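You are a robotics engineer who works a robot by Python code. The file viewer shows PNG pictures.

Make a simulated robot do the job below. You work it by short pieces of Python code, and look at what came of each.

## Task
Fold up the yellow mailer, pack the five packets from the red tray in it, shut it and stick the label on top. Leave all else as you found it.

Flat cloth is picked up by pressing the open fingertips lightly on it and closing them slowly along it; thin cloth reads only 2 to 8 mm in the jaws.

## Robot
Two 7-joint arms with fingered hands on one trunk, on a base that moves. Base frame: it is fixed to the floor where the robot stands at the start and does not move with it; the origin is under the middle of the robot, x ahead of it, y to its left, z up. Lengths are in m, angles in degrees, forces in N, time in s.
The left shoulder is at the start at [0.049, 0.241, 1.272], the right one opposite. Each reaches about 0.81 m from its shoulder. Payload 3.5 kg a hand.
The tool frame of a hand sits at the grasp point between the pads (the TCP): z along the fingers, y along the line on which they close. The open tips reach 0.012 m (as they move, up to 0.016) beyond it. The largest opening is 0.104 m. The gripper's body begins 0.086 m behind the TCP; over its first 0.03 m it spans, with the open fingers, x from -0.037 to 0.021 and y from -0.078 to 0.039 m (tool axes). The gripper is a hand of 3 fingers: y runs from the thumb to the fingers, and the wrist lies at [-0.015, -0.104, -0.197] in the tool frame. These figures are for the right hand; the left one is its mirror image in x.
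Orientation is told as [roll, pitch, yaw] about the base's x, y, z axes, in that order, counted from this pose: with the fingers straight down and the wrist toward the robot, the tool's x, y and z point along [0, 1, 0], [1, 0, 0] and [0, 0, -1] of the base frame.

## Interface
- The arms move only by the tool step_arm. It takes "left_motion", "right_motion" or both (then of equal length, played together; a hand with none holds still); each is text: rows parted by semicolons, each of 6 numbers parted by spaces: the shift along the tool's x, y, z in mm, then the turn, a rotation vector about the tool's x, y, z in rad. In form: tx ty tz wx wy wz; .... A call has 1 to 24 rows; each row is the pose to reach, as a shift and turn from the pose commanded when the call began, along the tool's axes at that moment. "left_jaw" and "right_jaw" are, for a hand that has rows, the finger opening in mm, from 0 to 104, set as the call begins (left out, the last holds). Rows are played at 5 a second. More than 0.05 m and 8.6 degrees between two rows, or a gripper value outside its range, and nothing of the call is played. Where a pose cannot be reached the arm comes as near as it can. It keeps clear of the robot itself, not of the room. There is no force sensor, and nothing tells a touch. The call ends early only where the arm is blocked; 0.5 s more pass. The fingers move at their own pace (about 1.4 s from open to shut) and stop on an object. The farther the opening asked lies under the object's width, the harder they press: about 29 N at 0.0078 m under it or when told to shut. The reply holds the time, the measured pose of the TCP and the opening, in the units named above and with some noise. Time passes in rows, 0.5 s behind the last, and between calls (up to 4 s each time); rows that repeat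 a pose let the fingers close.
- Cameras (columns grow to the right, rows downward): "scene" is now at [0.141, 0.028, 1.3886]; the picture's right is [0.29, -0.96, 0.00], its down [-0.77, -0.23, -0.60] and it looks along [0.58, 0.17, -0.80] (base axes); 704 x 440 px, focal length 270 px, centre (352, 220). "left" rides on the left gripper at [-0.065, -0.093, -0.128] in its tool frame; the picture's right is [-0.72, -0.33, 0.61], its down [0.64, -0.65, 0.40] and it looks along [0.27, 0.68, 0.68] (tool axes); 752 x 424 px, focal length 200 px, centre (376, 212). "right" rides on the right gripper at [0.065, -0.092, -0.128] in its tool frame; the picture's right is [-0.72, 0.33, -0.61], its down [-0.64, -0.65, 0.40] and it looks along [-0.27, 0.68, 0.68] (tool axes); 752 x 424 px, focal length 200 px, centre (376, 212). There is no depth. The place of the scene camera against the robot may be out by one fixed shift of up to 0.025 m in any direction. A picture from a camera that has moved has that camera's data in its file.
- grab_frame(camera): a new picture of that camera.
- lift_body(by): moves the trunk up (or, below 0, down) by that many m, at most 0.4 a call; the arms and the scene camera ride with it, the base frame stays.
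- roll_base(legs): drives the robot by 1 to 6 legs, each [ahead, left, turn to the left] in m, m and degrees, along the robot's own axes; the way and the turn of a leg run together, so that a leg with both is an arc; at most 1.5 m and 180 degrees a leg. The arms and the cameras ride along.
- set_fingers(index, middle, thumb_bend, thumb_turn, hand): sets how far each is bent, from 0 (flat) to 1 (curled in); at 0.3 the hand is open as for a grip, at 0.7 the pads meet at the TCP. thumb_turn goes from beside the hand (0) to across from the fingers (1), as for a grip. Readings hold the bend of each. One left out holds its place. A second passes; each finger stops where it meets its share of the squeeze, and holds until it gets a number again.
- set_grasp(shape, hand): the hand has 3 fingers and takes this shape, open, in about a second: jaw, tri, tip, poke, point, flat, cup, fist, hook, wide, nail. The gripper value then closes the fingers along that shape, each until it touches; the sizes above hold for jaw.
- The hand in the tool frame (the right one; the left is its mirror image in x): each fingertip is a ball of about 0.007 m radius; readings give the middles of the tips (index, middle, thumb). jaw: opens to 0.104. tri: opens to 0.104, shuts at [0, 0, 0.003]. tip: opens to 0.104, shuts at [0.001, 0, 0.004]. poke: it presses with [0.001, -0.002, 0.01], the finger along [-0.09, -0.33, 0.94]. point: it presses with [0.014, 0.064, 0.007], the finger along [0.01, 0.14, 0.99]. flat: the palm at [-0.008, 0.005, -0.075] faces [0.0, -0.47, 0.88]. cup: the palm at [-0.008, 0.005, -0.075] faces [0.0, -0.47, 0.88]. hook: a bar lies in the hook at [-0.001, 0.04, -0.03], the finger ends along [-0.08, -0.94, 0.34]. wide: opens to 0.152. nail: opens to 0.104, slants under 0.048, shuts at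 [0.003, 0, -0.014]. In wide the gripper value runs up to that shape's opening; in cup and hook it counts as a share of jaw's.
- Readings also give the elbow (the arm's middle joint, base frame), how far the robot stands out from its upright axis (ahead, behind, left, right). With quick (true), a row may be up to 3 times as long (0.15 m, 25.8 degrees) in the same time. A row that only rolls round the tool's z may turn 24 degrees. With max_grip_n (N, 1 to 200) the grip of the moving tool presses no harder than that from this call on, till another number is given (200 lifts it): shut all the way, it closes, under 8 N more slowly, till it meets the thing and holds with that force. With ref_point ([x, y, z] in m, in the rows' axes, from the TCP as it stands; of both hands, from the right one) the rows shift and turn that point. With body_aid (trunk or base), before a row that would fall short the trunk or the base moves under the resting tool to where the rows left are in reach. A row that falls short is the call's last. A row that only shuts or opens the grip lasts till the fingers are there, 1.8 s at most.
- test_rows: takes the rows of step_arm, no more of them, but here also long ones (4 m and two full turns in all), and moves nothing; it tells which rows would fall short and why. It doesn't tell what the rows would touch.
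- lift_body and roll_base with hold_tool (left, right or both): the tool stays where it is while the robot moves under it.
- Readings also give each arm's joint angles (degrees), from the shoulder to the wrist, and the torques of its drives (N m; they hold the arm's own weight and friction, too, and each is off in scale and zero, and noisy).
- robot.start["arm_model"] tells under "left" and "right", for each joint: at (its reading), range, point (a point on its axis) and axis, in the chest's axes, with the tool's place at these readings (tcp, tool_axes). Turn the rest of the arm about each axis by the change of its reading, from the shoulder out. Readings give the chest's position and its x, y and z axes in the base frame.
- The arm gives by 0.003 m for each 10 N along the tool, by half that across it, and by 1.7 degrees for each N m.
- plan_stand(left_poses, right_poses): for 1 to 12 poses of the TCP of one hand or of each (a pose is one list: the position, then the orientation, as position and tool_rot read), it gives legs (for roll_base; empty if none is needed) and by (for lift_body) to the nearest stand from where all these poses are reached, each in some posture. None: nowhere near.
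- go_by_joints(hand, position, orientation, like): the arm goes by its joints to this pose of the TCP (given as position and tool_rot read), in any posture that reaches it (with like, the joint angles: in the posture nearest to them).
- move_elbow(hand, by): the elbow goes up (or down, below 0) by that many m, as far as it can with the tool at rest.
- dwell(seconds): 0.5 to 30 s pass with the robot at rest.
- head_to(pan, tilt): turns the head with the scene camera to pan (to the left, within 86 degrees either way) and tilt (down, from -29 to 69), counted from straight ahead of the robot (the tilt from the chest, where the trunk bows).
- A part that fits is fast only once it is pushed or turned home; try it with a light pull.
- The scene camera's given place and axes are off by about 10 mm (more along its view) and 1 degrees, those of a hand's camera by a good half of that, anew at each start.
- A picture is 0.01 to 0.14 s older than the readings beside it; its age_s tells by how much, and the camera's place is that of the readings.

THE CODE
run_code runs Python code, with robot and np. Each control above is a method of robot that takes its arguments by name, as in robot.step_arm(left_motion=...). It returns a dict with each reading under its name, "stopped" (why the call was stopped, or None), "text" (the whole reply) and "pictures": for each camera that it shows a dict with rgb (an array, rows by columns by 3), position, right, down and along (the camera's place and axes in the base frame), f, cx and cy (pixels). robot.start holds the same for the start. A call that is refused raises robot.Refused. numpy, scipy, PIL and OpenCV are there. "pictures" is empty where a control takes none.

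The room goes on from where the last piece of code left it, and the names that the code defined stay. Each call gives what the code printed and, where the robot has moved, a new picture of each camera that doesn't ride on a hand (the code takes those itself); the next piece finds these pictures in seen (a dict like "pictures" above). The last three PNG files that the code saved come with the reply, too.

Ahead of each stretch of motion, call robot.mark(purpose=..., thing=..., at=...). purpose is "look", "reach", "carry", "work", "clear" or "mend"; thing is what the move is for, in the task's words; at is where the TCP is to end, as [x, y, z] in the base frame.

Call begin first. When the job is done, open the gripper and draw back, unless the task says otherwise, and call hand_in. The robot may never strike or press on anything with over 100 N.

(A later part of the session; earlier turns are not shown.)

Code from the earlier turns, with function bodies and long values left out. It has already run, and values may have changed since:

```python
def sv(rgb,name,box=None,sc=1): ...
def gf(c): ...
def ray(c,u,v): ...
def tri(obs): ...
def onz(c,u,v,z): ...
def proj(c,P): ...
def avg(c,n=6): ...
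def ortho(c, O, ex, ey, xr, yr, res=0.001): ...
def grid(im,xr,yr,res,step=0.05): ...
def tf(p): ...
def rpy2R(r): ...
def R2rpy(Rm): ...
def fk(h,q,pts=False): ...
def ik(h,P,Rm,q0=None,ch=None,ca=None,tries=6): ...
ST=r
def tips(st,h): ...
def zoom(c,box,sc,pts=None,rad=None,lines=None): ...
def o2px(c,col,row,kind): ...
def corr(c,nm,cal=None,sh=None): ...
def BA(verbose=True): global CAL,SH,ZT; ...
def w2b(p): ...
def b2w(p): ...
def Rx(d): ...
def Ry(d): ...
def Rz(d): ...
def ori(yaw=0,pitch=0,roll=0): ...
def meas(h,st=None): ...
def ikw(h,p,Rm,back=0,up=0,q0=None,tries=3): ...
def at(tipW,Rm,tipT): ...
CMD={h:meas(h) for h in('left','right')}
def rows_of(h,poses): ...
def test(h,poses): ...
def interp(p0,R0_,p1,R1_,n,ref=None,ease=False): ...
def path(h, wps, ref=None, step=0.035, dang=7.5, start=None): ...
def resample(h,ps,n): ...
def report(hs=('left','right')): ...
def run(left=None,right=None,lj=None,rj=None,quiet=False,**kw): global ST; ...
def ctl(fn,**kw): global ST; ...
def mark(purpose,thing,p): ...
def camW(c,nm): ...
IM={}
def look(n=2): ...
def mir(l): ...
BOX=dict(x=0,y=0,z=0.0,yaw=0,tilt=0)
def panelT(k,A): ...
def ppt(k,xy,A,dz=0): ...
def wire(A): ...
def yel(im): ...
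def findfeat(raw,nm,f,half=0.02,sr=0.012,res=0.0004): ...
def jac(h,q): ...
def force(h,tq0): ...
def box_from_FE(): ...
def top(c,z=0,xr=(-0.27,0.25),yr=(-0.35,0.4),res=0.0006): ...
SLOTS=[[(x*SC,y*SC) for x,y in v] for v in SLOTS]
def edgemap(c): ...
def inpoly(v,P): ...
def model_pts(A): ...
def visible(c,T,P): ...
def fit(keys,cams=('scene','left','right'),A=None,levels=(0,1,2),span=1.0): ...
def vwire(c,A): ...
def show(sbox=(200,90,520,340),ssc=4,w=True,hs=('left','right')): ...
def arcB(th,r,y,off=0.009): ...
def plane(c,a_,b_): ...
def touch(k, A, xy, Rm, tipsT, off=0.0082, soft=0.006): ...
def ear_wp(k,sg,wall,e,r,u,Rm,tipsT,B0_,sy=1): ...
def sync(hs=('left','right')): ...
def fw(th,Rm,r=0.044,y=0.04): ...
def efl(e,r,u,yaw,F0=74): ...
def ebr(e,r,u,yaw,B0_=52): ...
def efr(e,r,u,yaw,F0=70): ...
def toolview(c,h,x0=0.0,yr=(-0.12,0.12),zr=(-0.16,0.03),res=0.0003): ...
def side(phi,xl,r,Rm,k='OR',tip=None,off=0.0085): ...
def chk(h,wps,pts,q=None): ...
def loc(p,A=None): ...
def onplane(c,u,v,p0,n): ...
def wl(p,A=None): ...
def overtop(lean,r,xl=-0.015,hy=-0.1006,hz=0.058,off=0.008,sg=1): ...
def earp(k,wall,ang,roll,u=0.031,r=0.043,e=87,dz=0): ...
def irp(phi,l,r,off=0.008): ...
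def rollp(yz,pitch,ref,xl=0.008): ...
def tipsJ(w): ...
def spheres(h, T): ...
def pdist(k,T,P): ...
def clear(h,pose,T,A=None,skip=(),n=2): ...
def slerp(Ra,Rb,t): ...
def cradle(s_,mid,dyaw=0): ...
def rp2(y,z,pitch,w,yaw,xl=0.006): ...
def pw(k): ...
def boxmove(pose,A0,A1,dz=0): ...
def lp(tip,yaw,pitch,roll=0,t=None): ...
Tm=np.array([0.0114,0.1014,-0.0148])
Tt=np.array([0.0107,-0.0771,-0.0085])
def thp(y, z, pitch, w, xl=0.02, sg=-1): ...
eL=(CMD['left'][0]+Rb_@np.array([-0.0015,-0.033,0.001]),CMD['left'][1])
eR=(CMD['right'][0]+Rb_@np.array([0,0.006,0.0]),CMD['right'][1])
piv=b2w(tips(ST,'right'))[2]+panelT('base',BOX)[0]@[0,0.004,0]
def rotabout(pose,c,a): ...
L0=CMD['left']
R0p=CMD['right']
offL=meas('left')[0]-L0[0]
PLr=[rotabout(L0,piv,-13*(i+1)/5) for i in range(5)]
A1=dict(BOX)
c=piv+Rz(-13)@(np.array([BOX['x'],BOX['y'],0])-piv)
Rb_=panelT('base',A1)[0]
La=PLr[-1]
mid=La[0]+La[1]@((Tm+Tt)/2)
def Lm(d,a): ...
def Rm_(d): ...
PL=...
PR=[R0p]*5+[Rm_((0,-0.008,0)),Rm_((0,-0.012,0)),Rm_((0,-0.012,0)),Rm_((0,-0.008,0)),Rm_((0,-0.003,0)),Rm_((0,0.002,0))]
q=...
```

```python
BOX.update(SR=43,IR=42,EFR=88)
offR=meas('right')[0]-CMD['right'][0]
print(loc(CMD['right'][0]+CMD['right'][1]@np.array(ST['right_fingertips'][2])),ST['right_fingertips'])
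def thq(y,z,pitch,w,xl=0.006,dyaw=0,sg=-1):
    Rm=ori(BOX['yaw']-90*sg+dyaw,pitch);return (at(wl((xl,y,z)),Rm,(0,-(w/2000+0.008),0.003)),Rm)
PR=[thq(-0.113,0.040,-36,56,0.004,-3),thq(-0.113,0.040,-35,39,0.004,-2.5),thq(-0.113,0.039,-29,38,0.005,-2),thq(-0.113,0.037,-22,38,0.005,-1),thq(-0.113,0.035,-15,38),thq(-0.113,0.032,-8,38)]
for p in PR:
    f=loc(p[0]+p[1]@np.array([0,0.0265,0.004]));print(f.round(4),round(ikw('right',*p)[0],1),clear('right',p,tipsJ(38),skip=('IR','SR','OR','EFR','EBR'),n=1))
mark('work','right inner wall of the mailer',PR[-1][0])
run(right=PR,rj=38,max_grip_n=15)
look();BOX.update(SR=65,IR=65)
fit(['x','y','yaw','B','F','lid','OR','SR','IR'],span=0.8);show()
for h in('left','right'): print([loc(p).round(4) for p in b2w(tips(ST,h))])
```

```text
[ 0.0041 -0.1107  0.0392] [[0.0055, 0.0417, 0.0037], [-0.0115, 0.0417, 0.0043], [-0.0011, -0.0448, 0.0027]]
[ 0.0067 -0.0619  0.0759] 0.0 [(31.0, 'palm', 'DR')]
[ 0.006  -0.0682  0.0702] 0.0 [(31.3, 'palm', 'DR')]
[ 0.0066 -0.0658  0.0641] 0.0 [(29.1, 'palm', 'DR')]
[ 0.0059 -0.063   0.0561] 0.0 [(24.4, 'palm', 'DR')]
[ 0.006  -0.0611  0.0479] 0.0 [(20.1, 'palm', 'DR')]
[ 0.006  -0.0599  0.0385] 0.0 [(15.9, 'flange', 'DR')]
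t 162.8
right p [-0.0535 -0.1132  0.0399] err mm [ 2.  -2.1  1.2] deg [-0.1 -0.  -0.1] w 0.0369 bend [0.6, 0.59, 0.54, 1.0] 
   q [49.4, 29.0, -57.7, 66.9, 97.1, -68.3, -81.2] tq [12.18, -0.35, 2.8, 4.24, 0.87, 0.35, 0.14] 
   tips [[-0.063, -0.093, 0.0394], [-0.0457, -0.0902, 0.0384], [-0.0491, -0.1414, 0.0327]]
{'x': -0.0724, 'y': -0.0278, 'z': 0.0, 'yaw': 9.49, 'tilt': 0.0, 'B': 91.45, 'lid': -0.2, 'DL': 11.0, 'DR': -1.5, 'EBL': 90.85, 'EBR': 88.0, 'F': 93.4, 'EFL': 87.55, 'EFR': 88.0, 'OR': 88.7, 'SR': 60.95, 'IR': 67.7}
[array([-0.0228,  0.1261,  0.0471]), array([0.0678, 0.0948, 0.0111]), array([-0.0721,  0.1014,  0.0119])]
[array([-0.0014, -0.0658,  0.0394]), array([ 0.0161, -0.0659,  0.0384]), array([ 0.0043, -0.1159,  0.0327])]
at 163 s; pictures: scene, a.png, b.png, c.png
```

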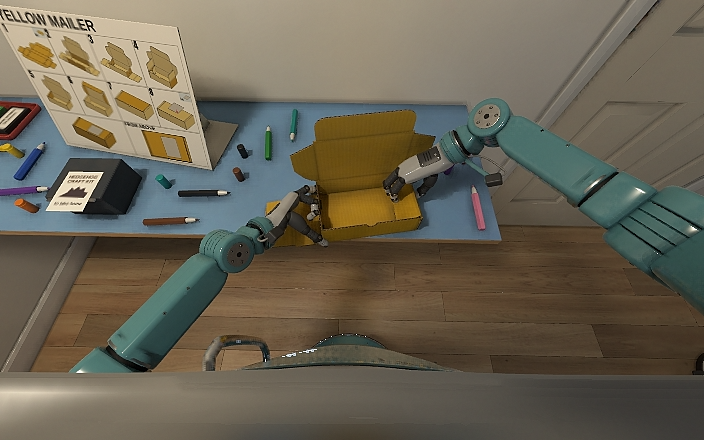

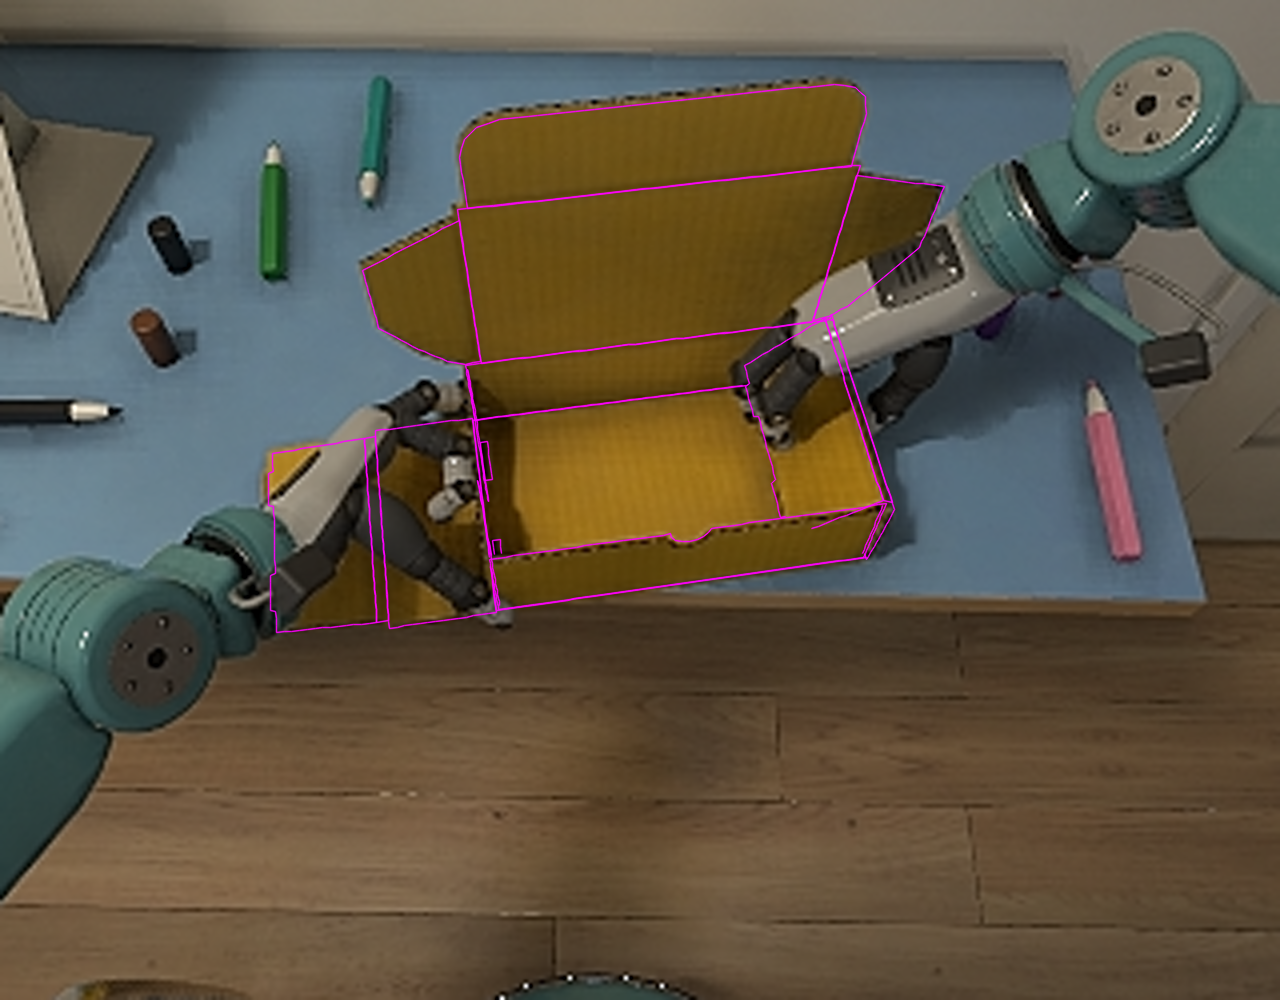

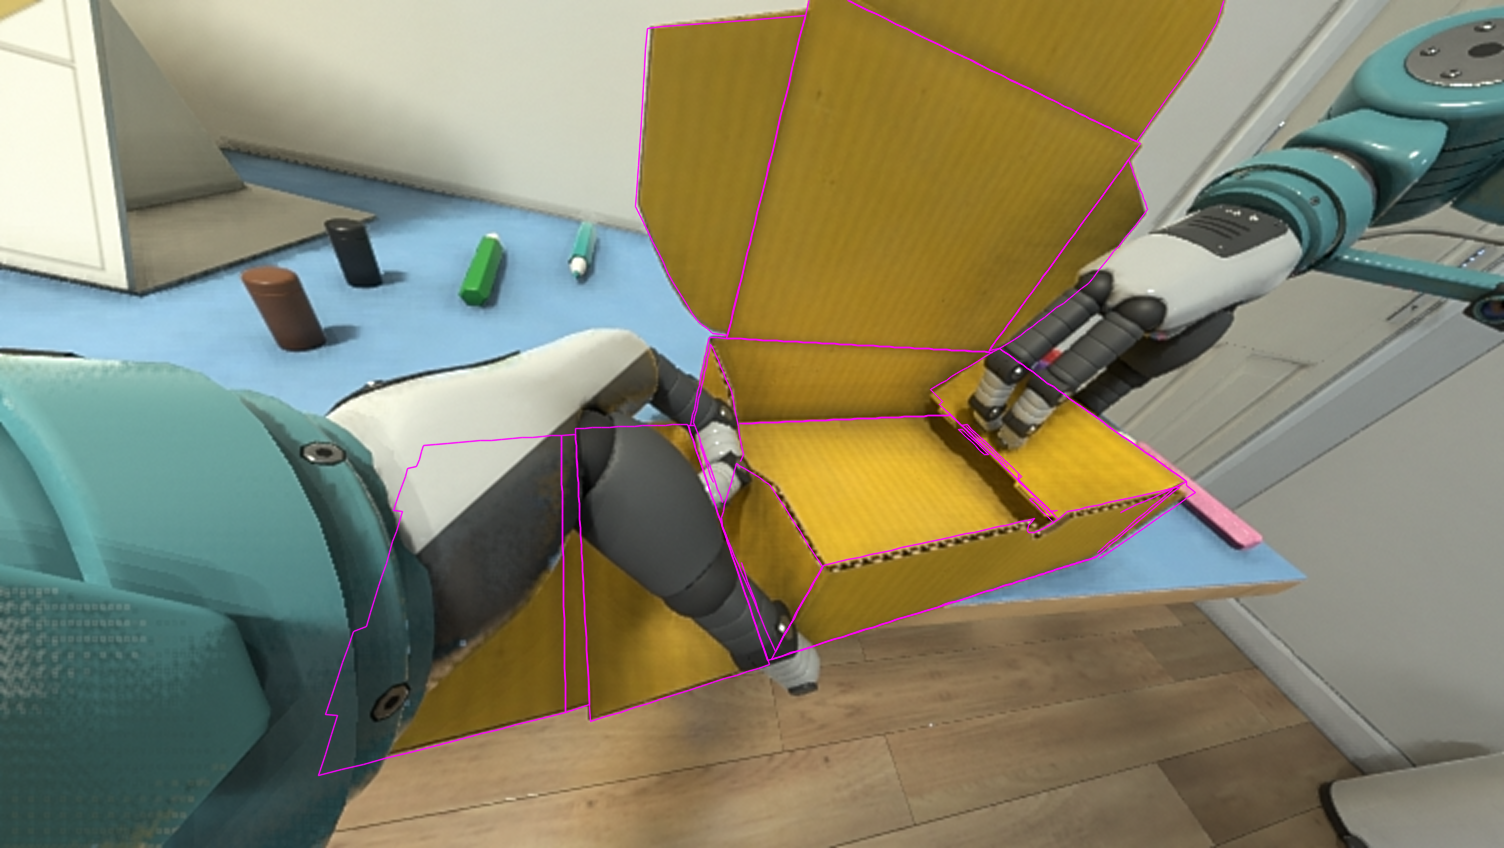

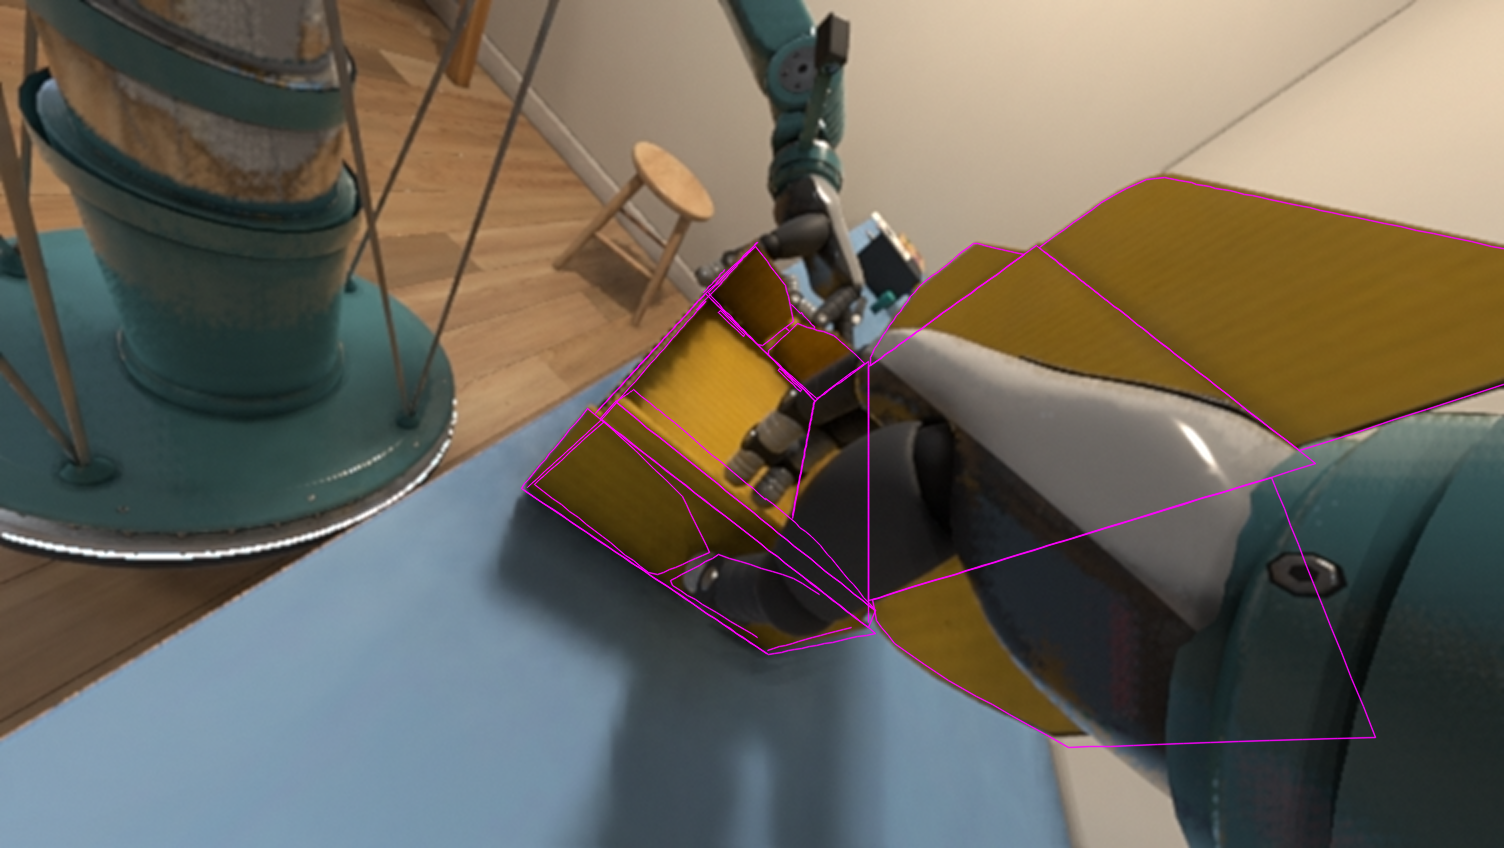

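```python
def tcp(xl,y,z,pitch,dyaw=0,sg=-1,roll=0): return (wl((xl,y,z)),ori(BOX['yaw']-90*sg+dyaw,pitch,roll))
print(loc(CMD['right'][0]),loc(meas('right')[0]))
PR=[tcp(0.005,-0.091,0.034,-5),tcp(0.005,-0.098,0.027,-2),tcp(0.005,-0.1025,0.022,0),tcp(0.005,-0.103,0.020,0)]
run(right=PR,rj=0,max_grip_n=15)
look(3);BOX.update(SR=88,IR=92,OR=90)
fit(['x','y','yaw','B','F','lid','OR','SR','IR'],span=0.6)
for h in('left','right'): print([loc(p).round(4) for p in b2w(tips(ST,h))])
print(ST['right_fingertips'])
a=zoom(IM['left'],(450,150,620,300),6);b=zoom(IM['left'],(450,150,620,300),6,lines=vwire(IM['left'],BOX));sv(np.hstack([a,b]),'a.png')
a=zoom(IM['right'],(240,140,440,330),5);b=zoom(IM['right'],(240,140,440,330),5,lines=vwire(IM['right'],BOX));sv(np.hstack([a,b]),'b.png')
sv(zoom(IM['scene'],(200,90,520,340),4),'c.png')
```

```text
[ 0.003  -0.0849  0.0387] [ 0.0046 -0.0873  0.0399]
t 164.4
right p [-0.0493 -0.1276  0.025 ] err mm [1.2 1.  5. ] deg [ 0.1 -0.2 -0.1] w 0.0165 bend [0.71, 0.7, 0.62, 1.0] 
   q [51.3, 28.2, -61.2, 66.2, 90.8, -68.0, -78.2] tq [9.51, 2.2, 2.22, 1.79, -0.33, 0.31, -0.1] 
   tips [[-0.0557, -0.121, 0.0232], [-0.0402, -0.1166, 0.0229], [-0.0482, -0.1402, 0.0236]]
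{'x': -0.0712, 'y': -0.0285, 'z': 0.0, 'yaw': 9.735, 'tilt': 0.0, 'B': 91.45, 'lid': -0.2, 'DL': 11.0, 'DR': -1.5, 'EBL': 90.85, 'EBR': 88.0, 'F': 93.1, 'EFL': 87.55, 'EFR': 88.0, 'OR': 90.0, 'SR': 94.15, 'IR': 92.0}
[array([-0.0233,  0.1276,  0.0474]), array([0.0678, 0.0959, 0.0102]), array([-0.0726,  0.1031,  0.0122])]
[array([-0.0003, -0.0938,  0.0232]), array([ 0.0157, -0.0921,  0.0229]), array([ 0.0037, -0.1139,  0.0236])]
[[0.0052, 0.0075, 0.0018], [-0.0108, 0.0093, 0.0022], [0.001, -0.0126, 0.0014]]
at 165 s; pictures: scene, b.png, c.png
```

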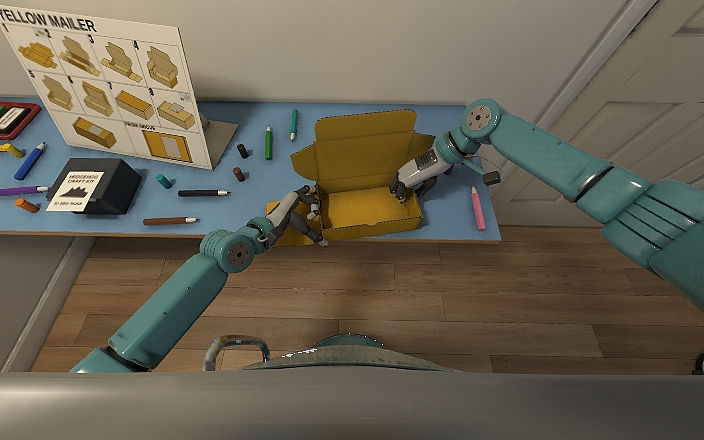

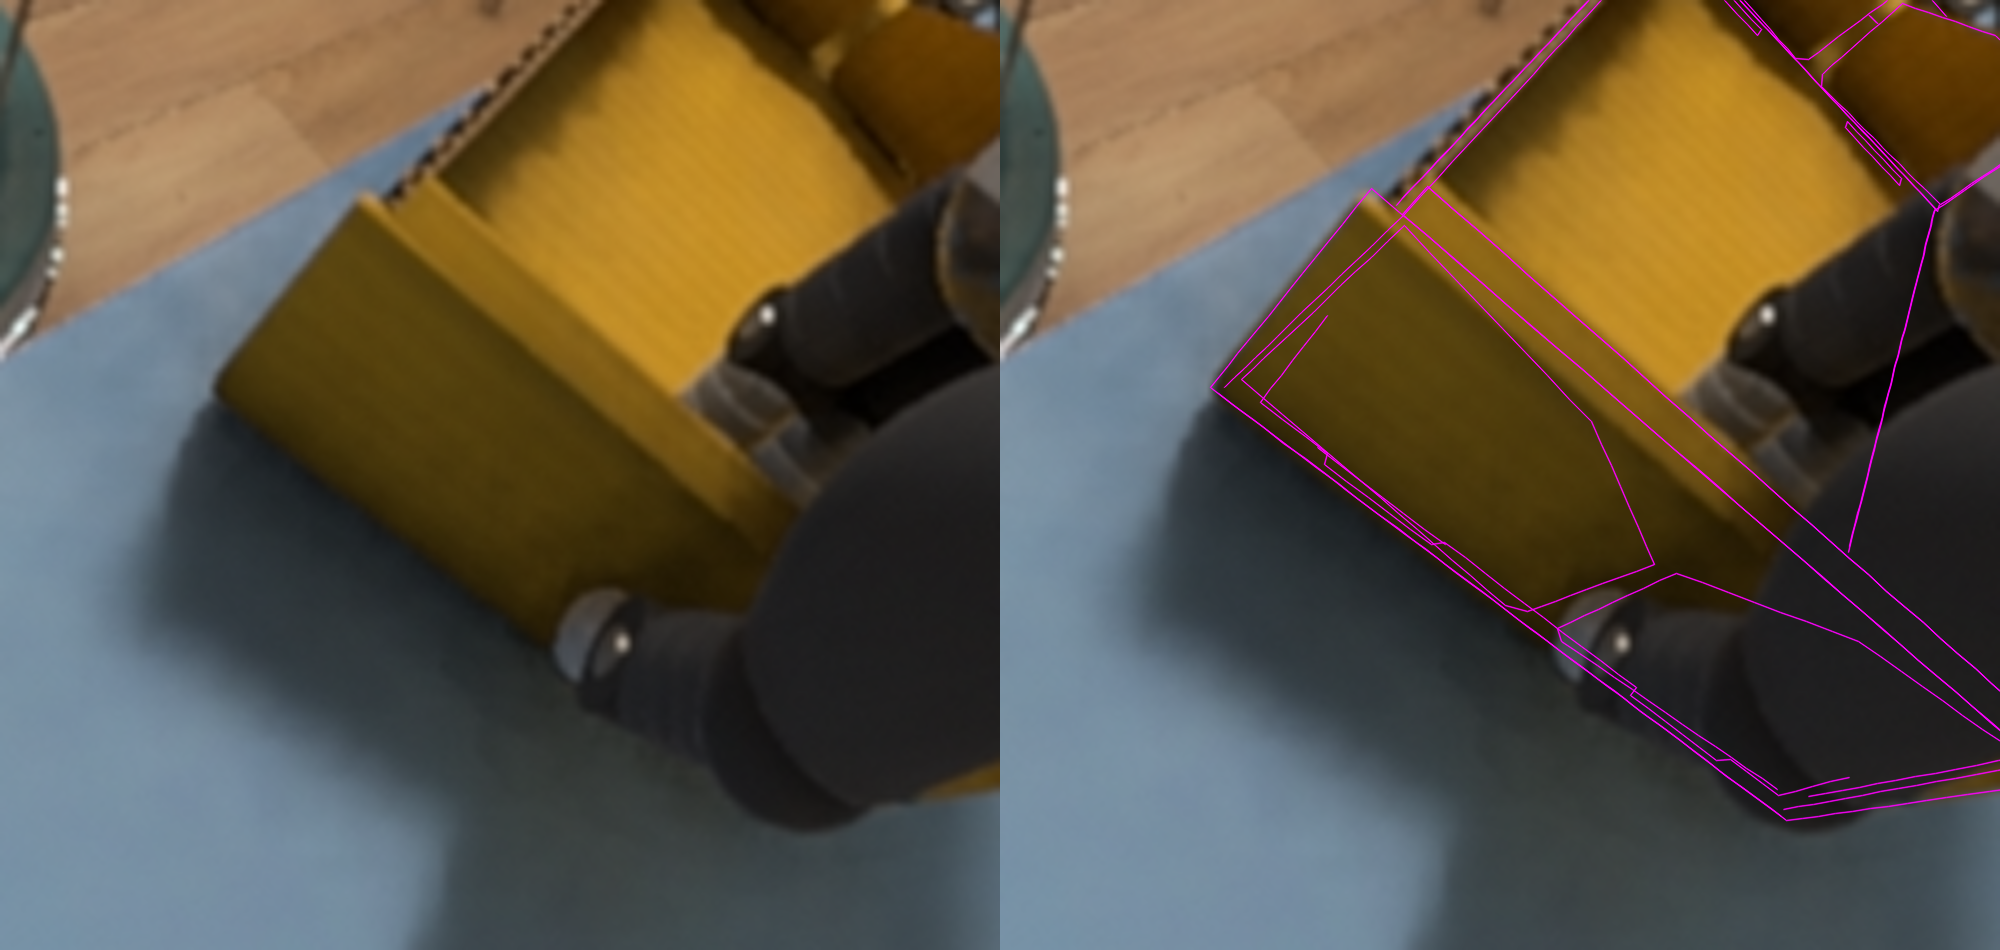

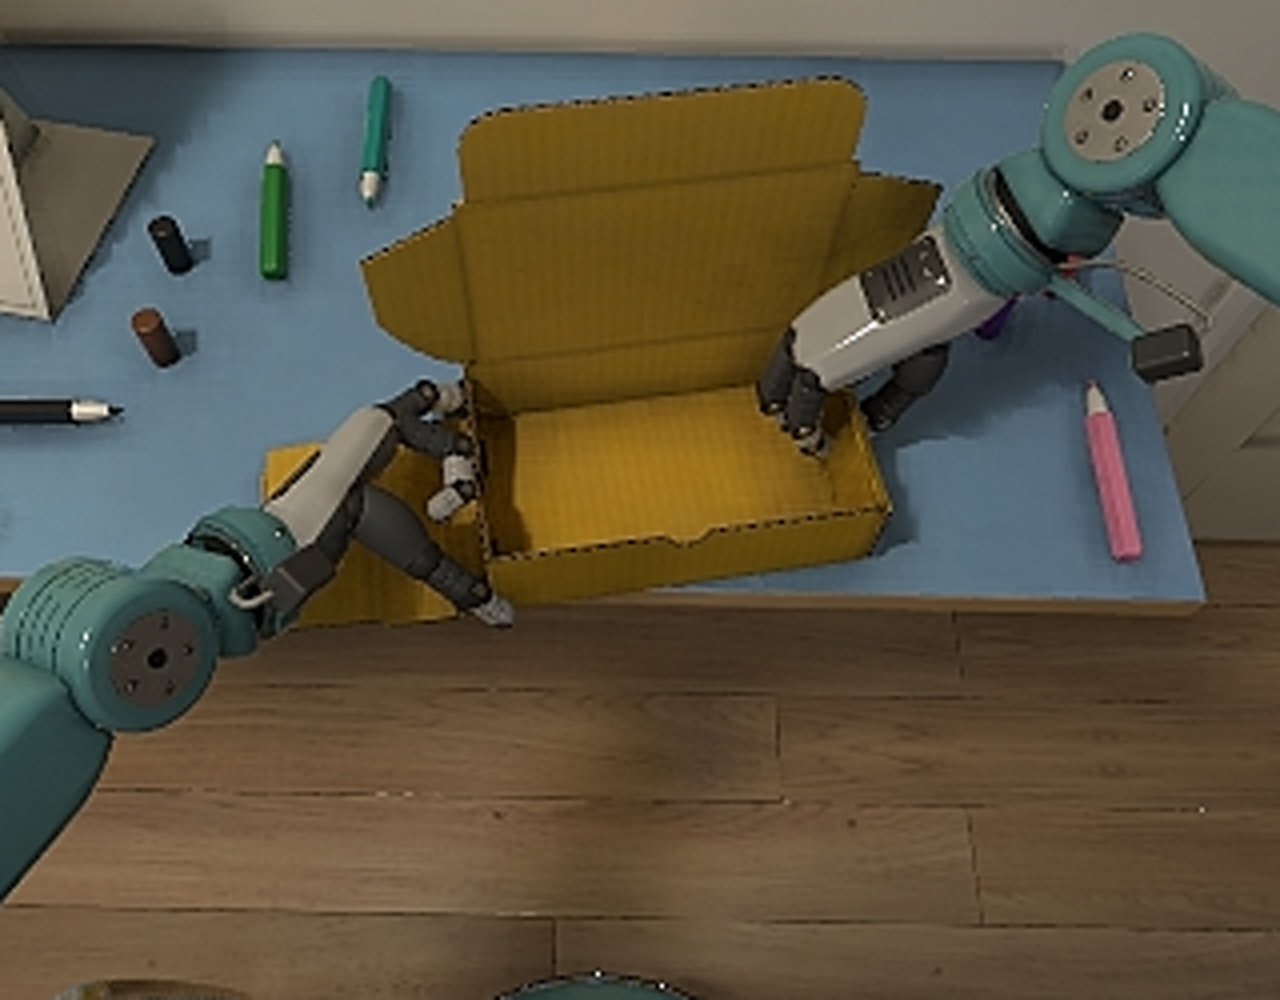

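```python
c=avg('left',8);IM['left']=camW(c,'left')
bx=(460,165,610,285)
a=zoom(IM['left'],bx,9);a=(255*(a/255.)**0.7).astype('uint8');sv(a,'a.png')
sv(zoom(IM['left'],bx,9,lines=vwire(IM['left'],BOX)+[np.array([wl((x,y,0)) for x,y in v+v[:1]]) for v in SLOTS]),'b.png')
c=avg('scene',8);IM['scene']=camW(c,'scene')
sv(np.hstack([zoom(IM['scene'],(385,175,430,235),14),zoom(IM['scene'],(385,175,430,235),14,lines=vwire(IM['scene'],BOX)+[np.array([wl((x,y,0)) for x,y in v+v[:1]]) for v in SLOTS])]),'c.png')
```

```text
at 165 s; pictures: a.png, b.png, c.png
```

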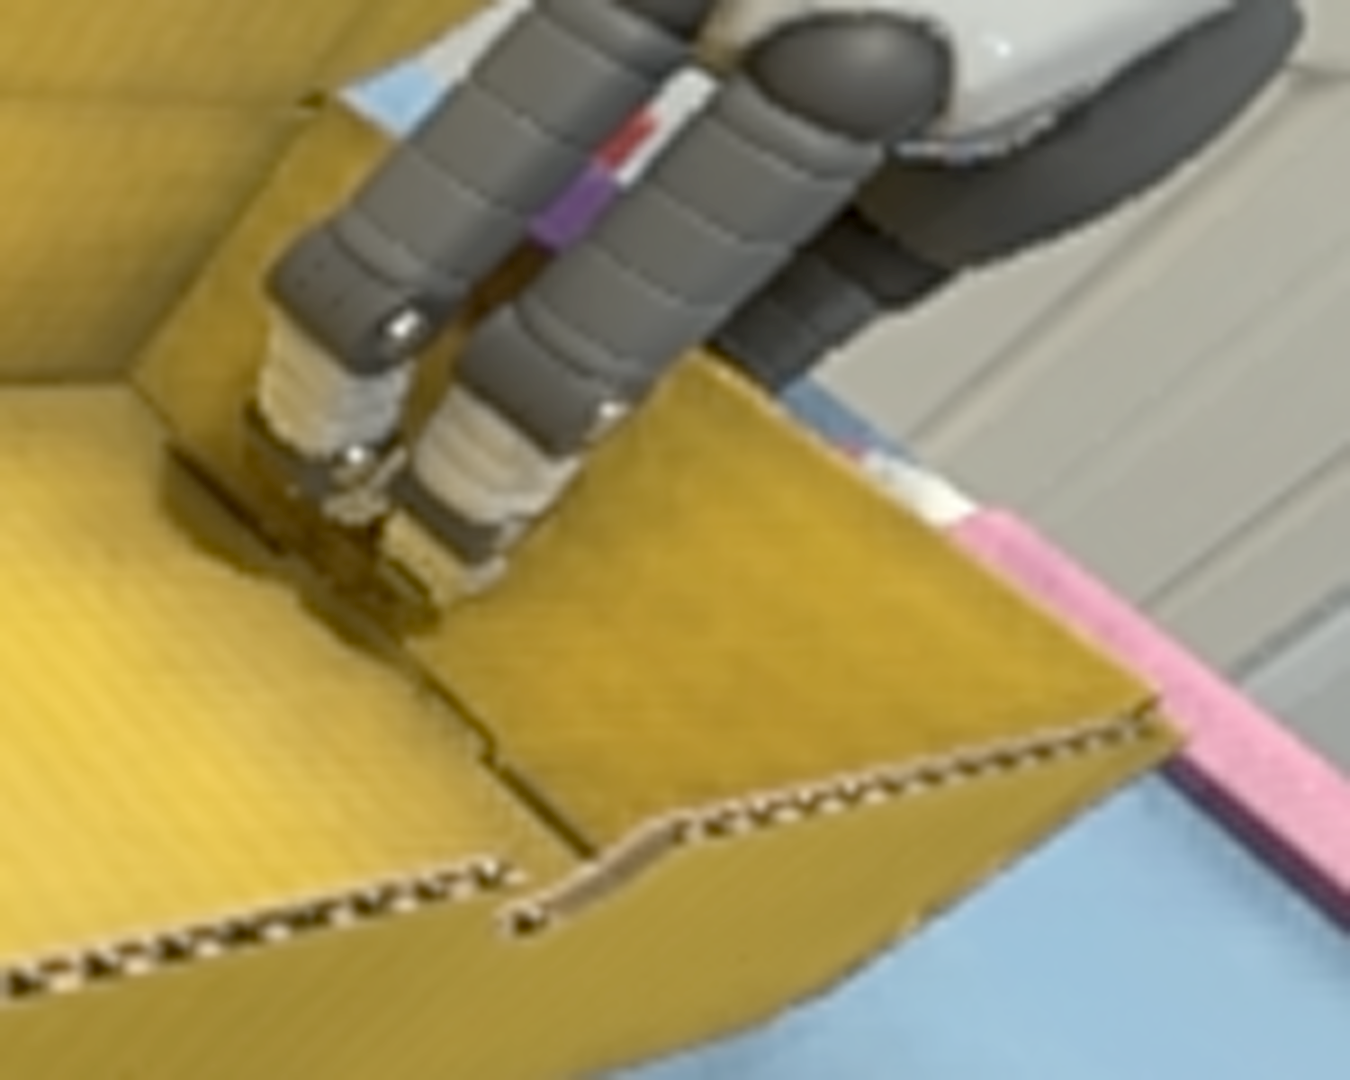

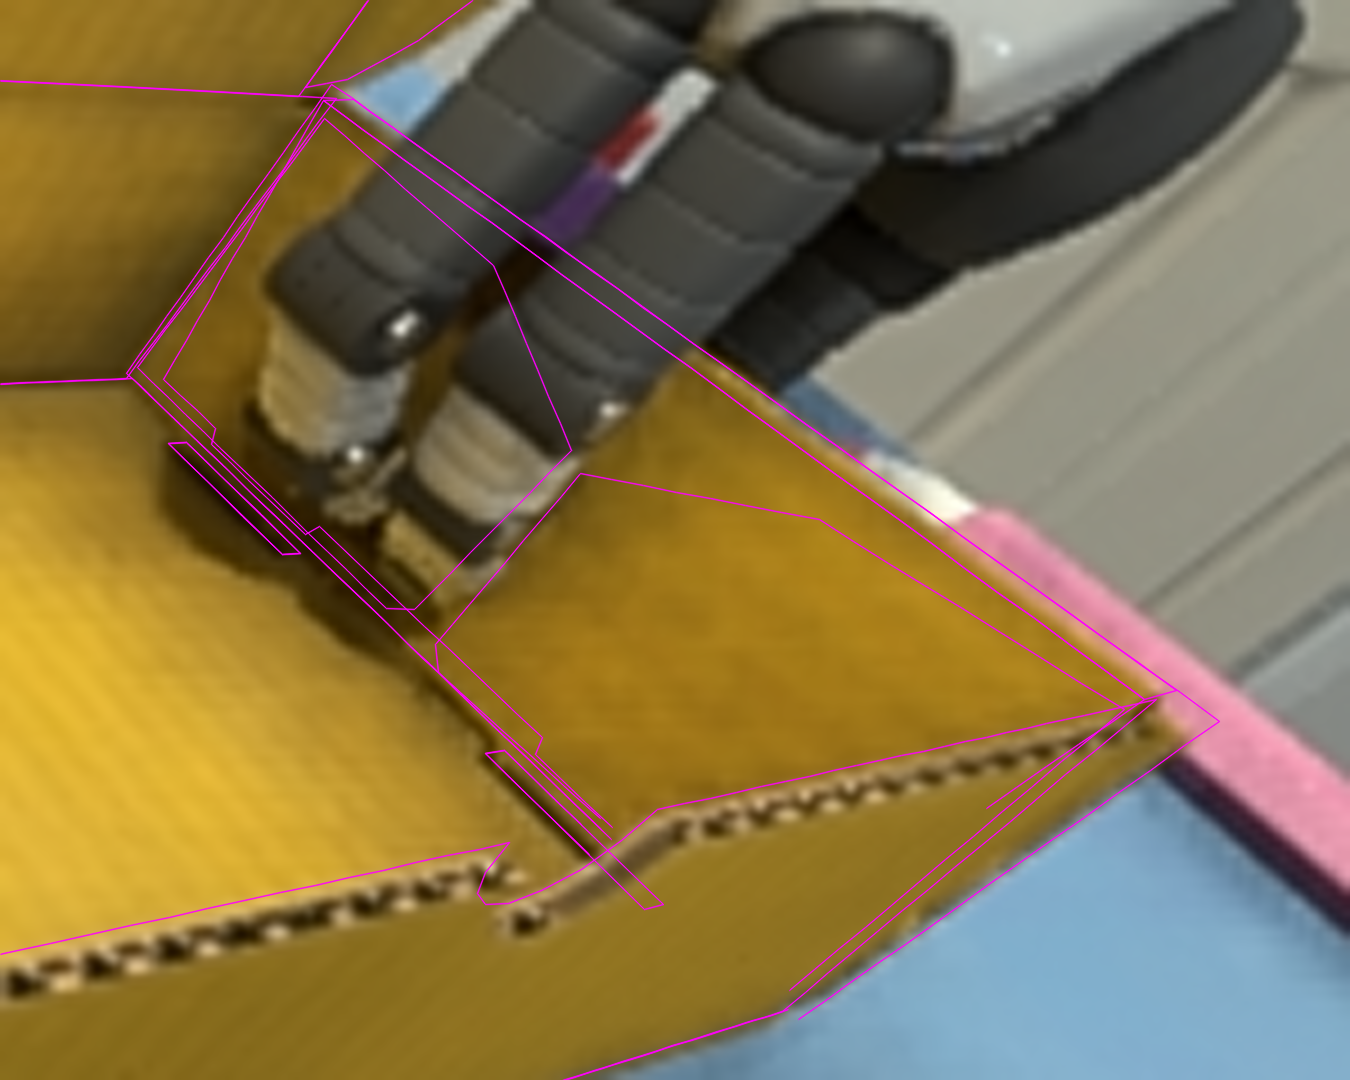

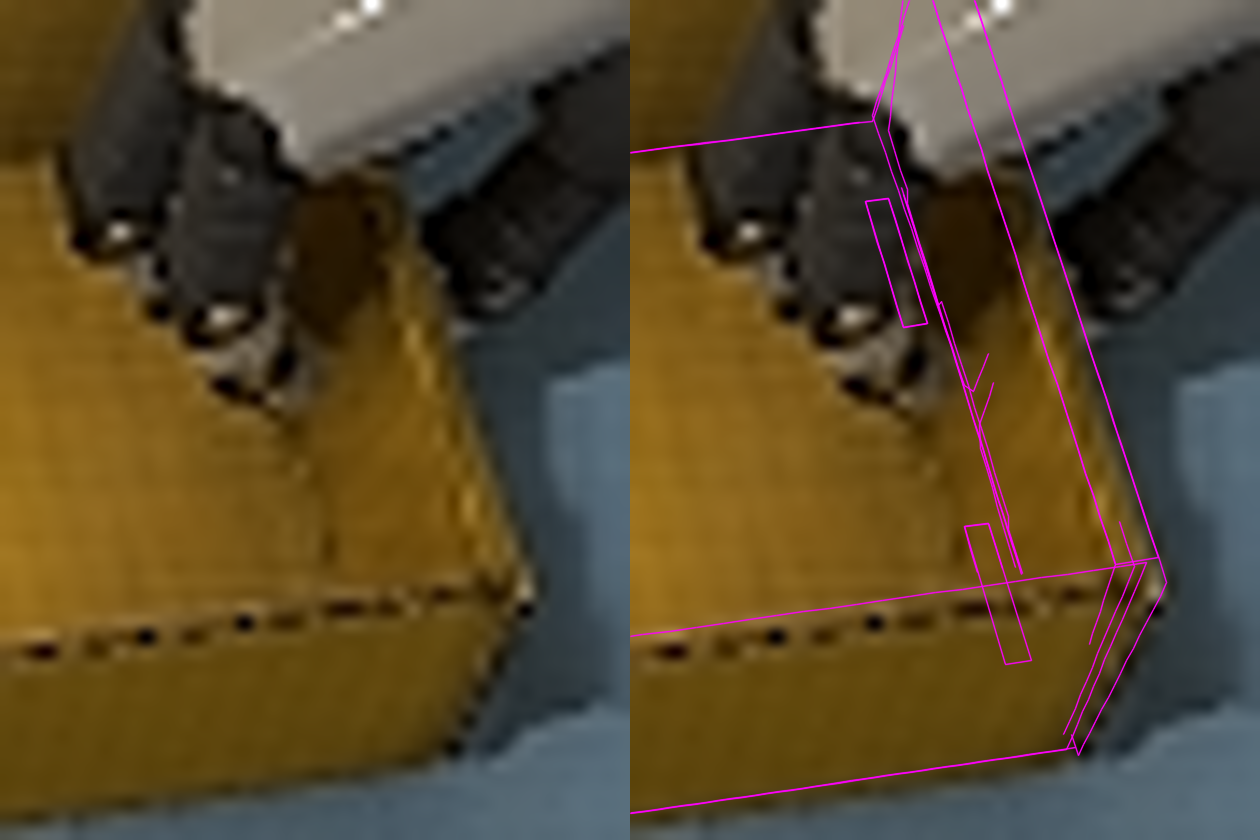

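```python
BOX.update(SR=62,IR=118,F=91)
def hh(pl,pr,wl_,wr_):
    A=spheres('left',tipsJ(wl_));B=spheres('right',tipsJ(wr_))
    return min((round(float(np.linalg.norm(pl[0]+pl[1]@a[1]-pr[0]-pr[1]@b[1])-a[2]-b[2])*1000,1),a[0],b[0]) for a in A for b in B)
FL0=np.array([0.0025,0.007,0.004])
def pressL(xl,y,z,dyaw=0,pitch=-10,lean=10):
    Rm=Rz(BOX['yaw'])@Ry(-lean)@ori(-90+dyaw,pitch);return (at(wl((xl,y,z)),Rm,FL0),Rm)
for dy in(0,-10):
  for pt in(-10,-20):
    for ln in(5,10,15):
        p=pressL(-0.045,-0.1005,0.066,dy,pt,ln);e,q=ikw('left',*p)
        print(dy,pt,ln,hh(p,meas('right'),0,6),clear('left',p,tipsJ(0),skip=('SR','IR','OR'),n=1),round(e,1),q.round(0))
```

```text
0 -10 5 (12.1, 'mid', 'palm') [(3.7, 'idx', 'EFR')] 0.0 [ 43.   3. -63.  81.  49. -51. -26.]
0 -10 10 (17.2, 'mid', 'palm') [(3.0, 'idx', 'EFR')] 0.0 [ 43.   5. -66.  84.  43. -48. -23.]
0 -10 15 (21.2, 'mid', 'palm') [(2.3, 'idx', 'EFR')] 0.0 [ 43.   6. -69.  86.  37. -47. -19.]
0 -20 5 (11.6, 'mid', 'palm') [(3.8, 'idx', 'EFR')] 0.0 [ 39.   7. -61.  81.  59. -41. -38.]
0 -20 10 (16.0, 'mid', 'palm') [(3.1, 'idx', 'EFR')] 0.0 [ 41.   9. -67.  84.  54. -36. -32.]
0 -20 15 (20.3, 'mid', 'palm') [(2.4, 'idx', 'EFR')] 0.0 [ 41.  10. -70.  86.  46. -33. -28.]
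-10 -10 5 (14.8, 'mid', 'palm') [(4.3, 'idx', 'EFR')] 0.0 [ 46.   2. -62.  74.  61. -54. -43.]
-10 -10 10 (19.9, 'mid', 'palm') [(3.6, 'idx', 'EFR')] 0.0 [ 44.   2. -63.  78.  55. -53. -40.]
-10 -10 15 (23.0, 'mid', 'thumb') [(3.0, 'idx', 'EFR')] 0.0 [ 45.   4. -67.  82.  50. -50. -36.]
-10 -20 5 (12.2, 'mid', 'palm') [(4.4, 'idx', 'EFR')] 0.0 [ 39.   3. -55.  74.  70. -51. -57.]
-10 -20 10 (17.5, 'mid', 'palm') [(3.7, 'idx', 'EFR')] 0.0 [ 40.   5. -58.  77.  66. -47. -55.]
-10 -20 15 (21.8, 'mid', 'palm') [(3.1, 'idx', 'EFR')] 0.0 [ 40.   6. -62.  81.  61. -43. -52.]
at 165 s; pictures: none, as the robot has not moved
```

```python
run(right=[CMD['right']],rj=0,max_grip_n=23)
print(ST['right_fingertips'])
mark('clear','long walls of the mailer',CMD['left'][0])
ctl('set_fingers',middle=0.08,thumb_bend=0.03,hand='left');report()
look(3);fit(['x','y','yaw','B','F','lid'],span=0.7)
for h in('left','right'): print([loc(p).round(4) for p in b2w(tips(ST,h))])
bx=(460,165,610,285)
a=zoom(IM['left'],bx,7);a=(255*(a/255.)**0.7).astype('uint8');sv(a,'a.png')
sv(zoom(IM['right'],(240,140,440,330),5),'b.png')
sv(zoom(IM['scene'],(200,90,520,340),4,lines=vwire(IM['scene'],BOX)),'c.png')
```

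```text
t 165.3
right p [-0.0497 -0.127   0.0251] err mm [0.8 1.5 5.1] deg [ 0.1 -0.2 -0.1] w 0.0083 bend [0.71, 0.7, 0.64, 1.0] 
   q [51.4, 28.3, -61.2, 66.3, 90.8, -68.0, -78.2] tq [9.36, 2.01, 1.44, 1.84, -0.59, 0.19, -0.01] 
   tips [[-0.058, -0.1228, 0.0224], [-0.0407, -0.1182, 0.0222], [-0.0486, -0.1396, 0.0237]]
[[0.0075, 0.0055, 0.0027], [-0.0103, 0.0072, 0.0029], [0.001, -0.0126, 0.0014]]
left p [-0.0968  0.0618  0.0196] err mm [-1.6  3.5 -3.4] deg [-0.1  0.3 -0. ] w 0.0585 bend [0.92, 0.07, 0.0, 1.0] 
   q [1.2, 20.0, -28.0, 95.9, 42.2, -23.8, 38.2] tq [4.03, 1.55, 2.19, 5.99, 0.19, 0.51, 0.02] 
   tips [[-0.1161, 0.0924, 0.0474], [-0.0035, 0.0878, 0.0178], [-0.1753, 0.0667, 0.0133]]
right p [-0.0498 -0.1269  0.025 ] err mm [0.6 1.7 5. ] deg [ 0.  -0.1  0. ] w 0.0079 bend [0.71, 0.7, 0.64, 1.0] 
   q [51.4, 28.2, -61.2, 66.3, 90.8, -68.0, -78.2] tq [9.8, 1.98, 1.6, 1.34, -0.64, 0.15, -0.06] 
   tips [[-0.0581, -0.1227, 0.0223], [-0.0392, -0.1171, 0.022], [-0.0487, -0.1395, 0.0236]]
{'x': -0.0727, 'y': -0.0295, 'z': 0.0, 'yaw': 9.91, 'tilt': 0.0, 'B': 90.7, 'lid': -0.2, 'DL': 11.0, 'DR': -1.5, 'EBL': 90.85, 'EBR': 88.0, 'F': 91.75, 'EFL': 87.55, 'EFR': 88.0, 'OR': 90.0, 'SR': 62.0, 'IR': 118.0}
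[array([-0.0217,  0.1276,  0.0474]), array([0.0884, 0.1036, 0.0178]), array([-0.0845,  0.1124,  0.0133])]
[array([-0.0017, -0.0943,  0.0223]), array([ 0.0179, -0.092 ,  0.022 ]), array([ 0.0047, -0.1124,  0.0236])]
at 166 s; pictures: scene, a.png, b.png, c.png
```

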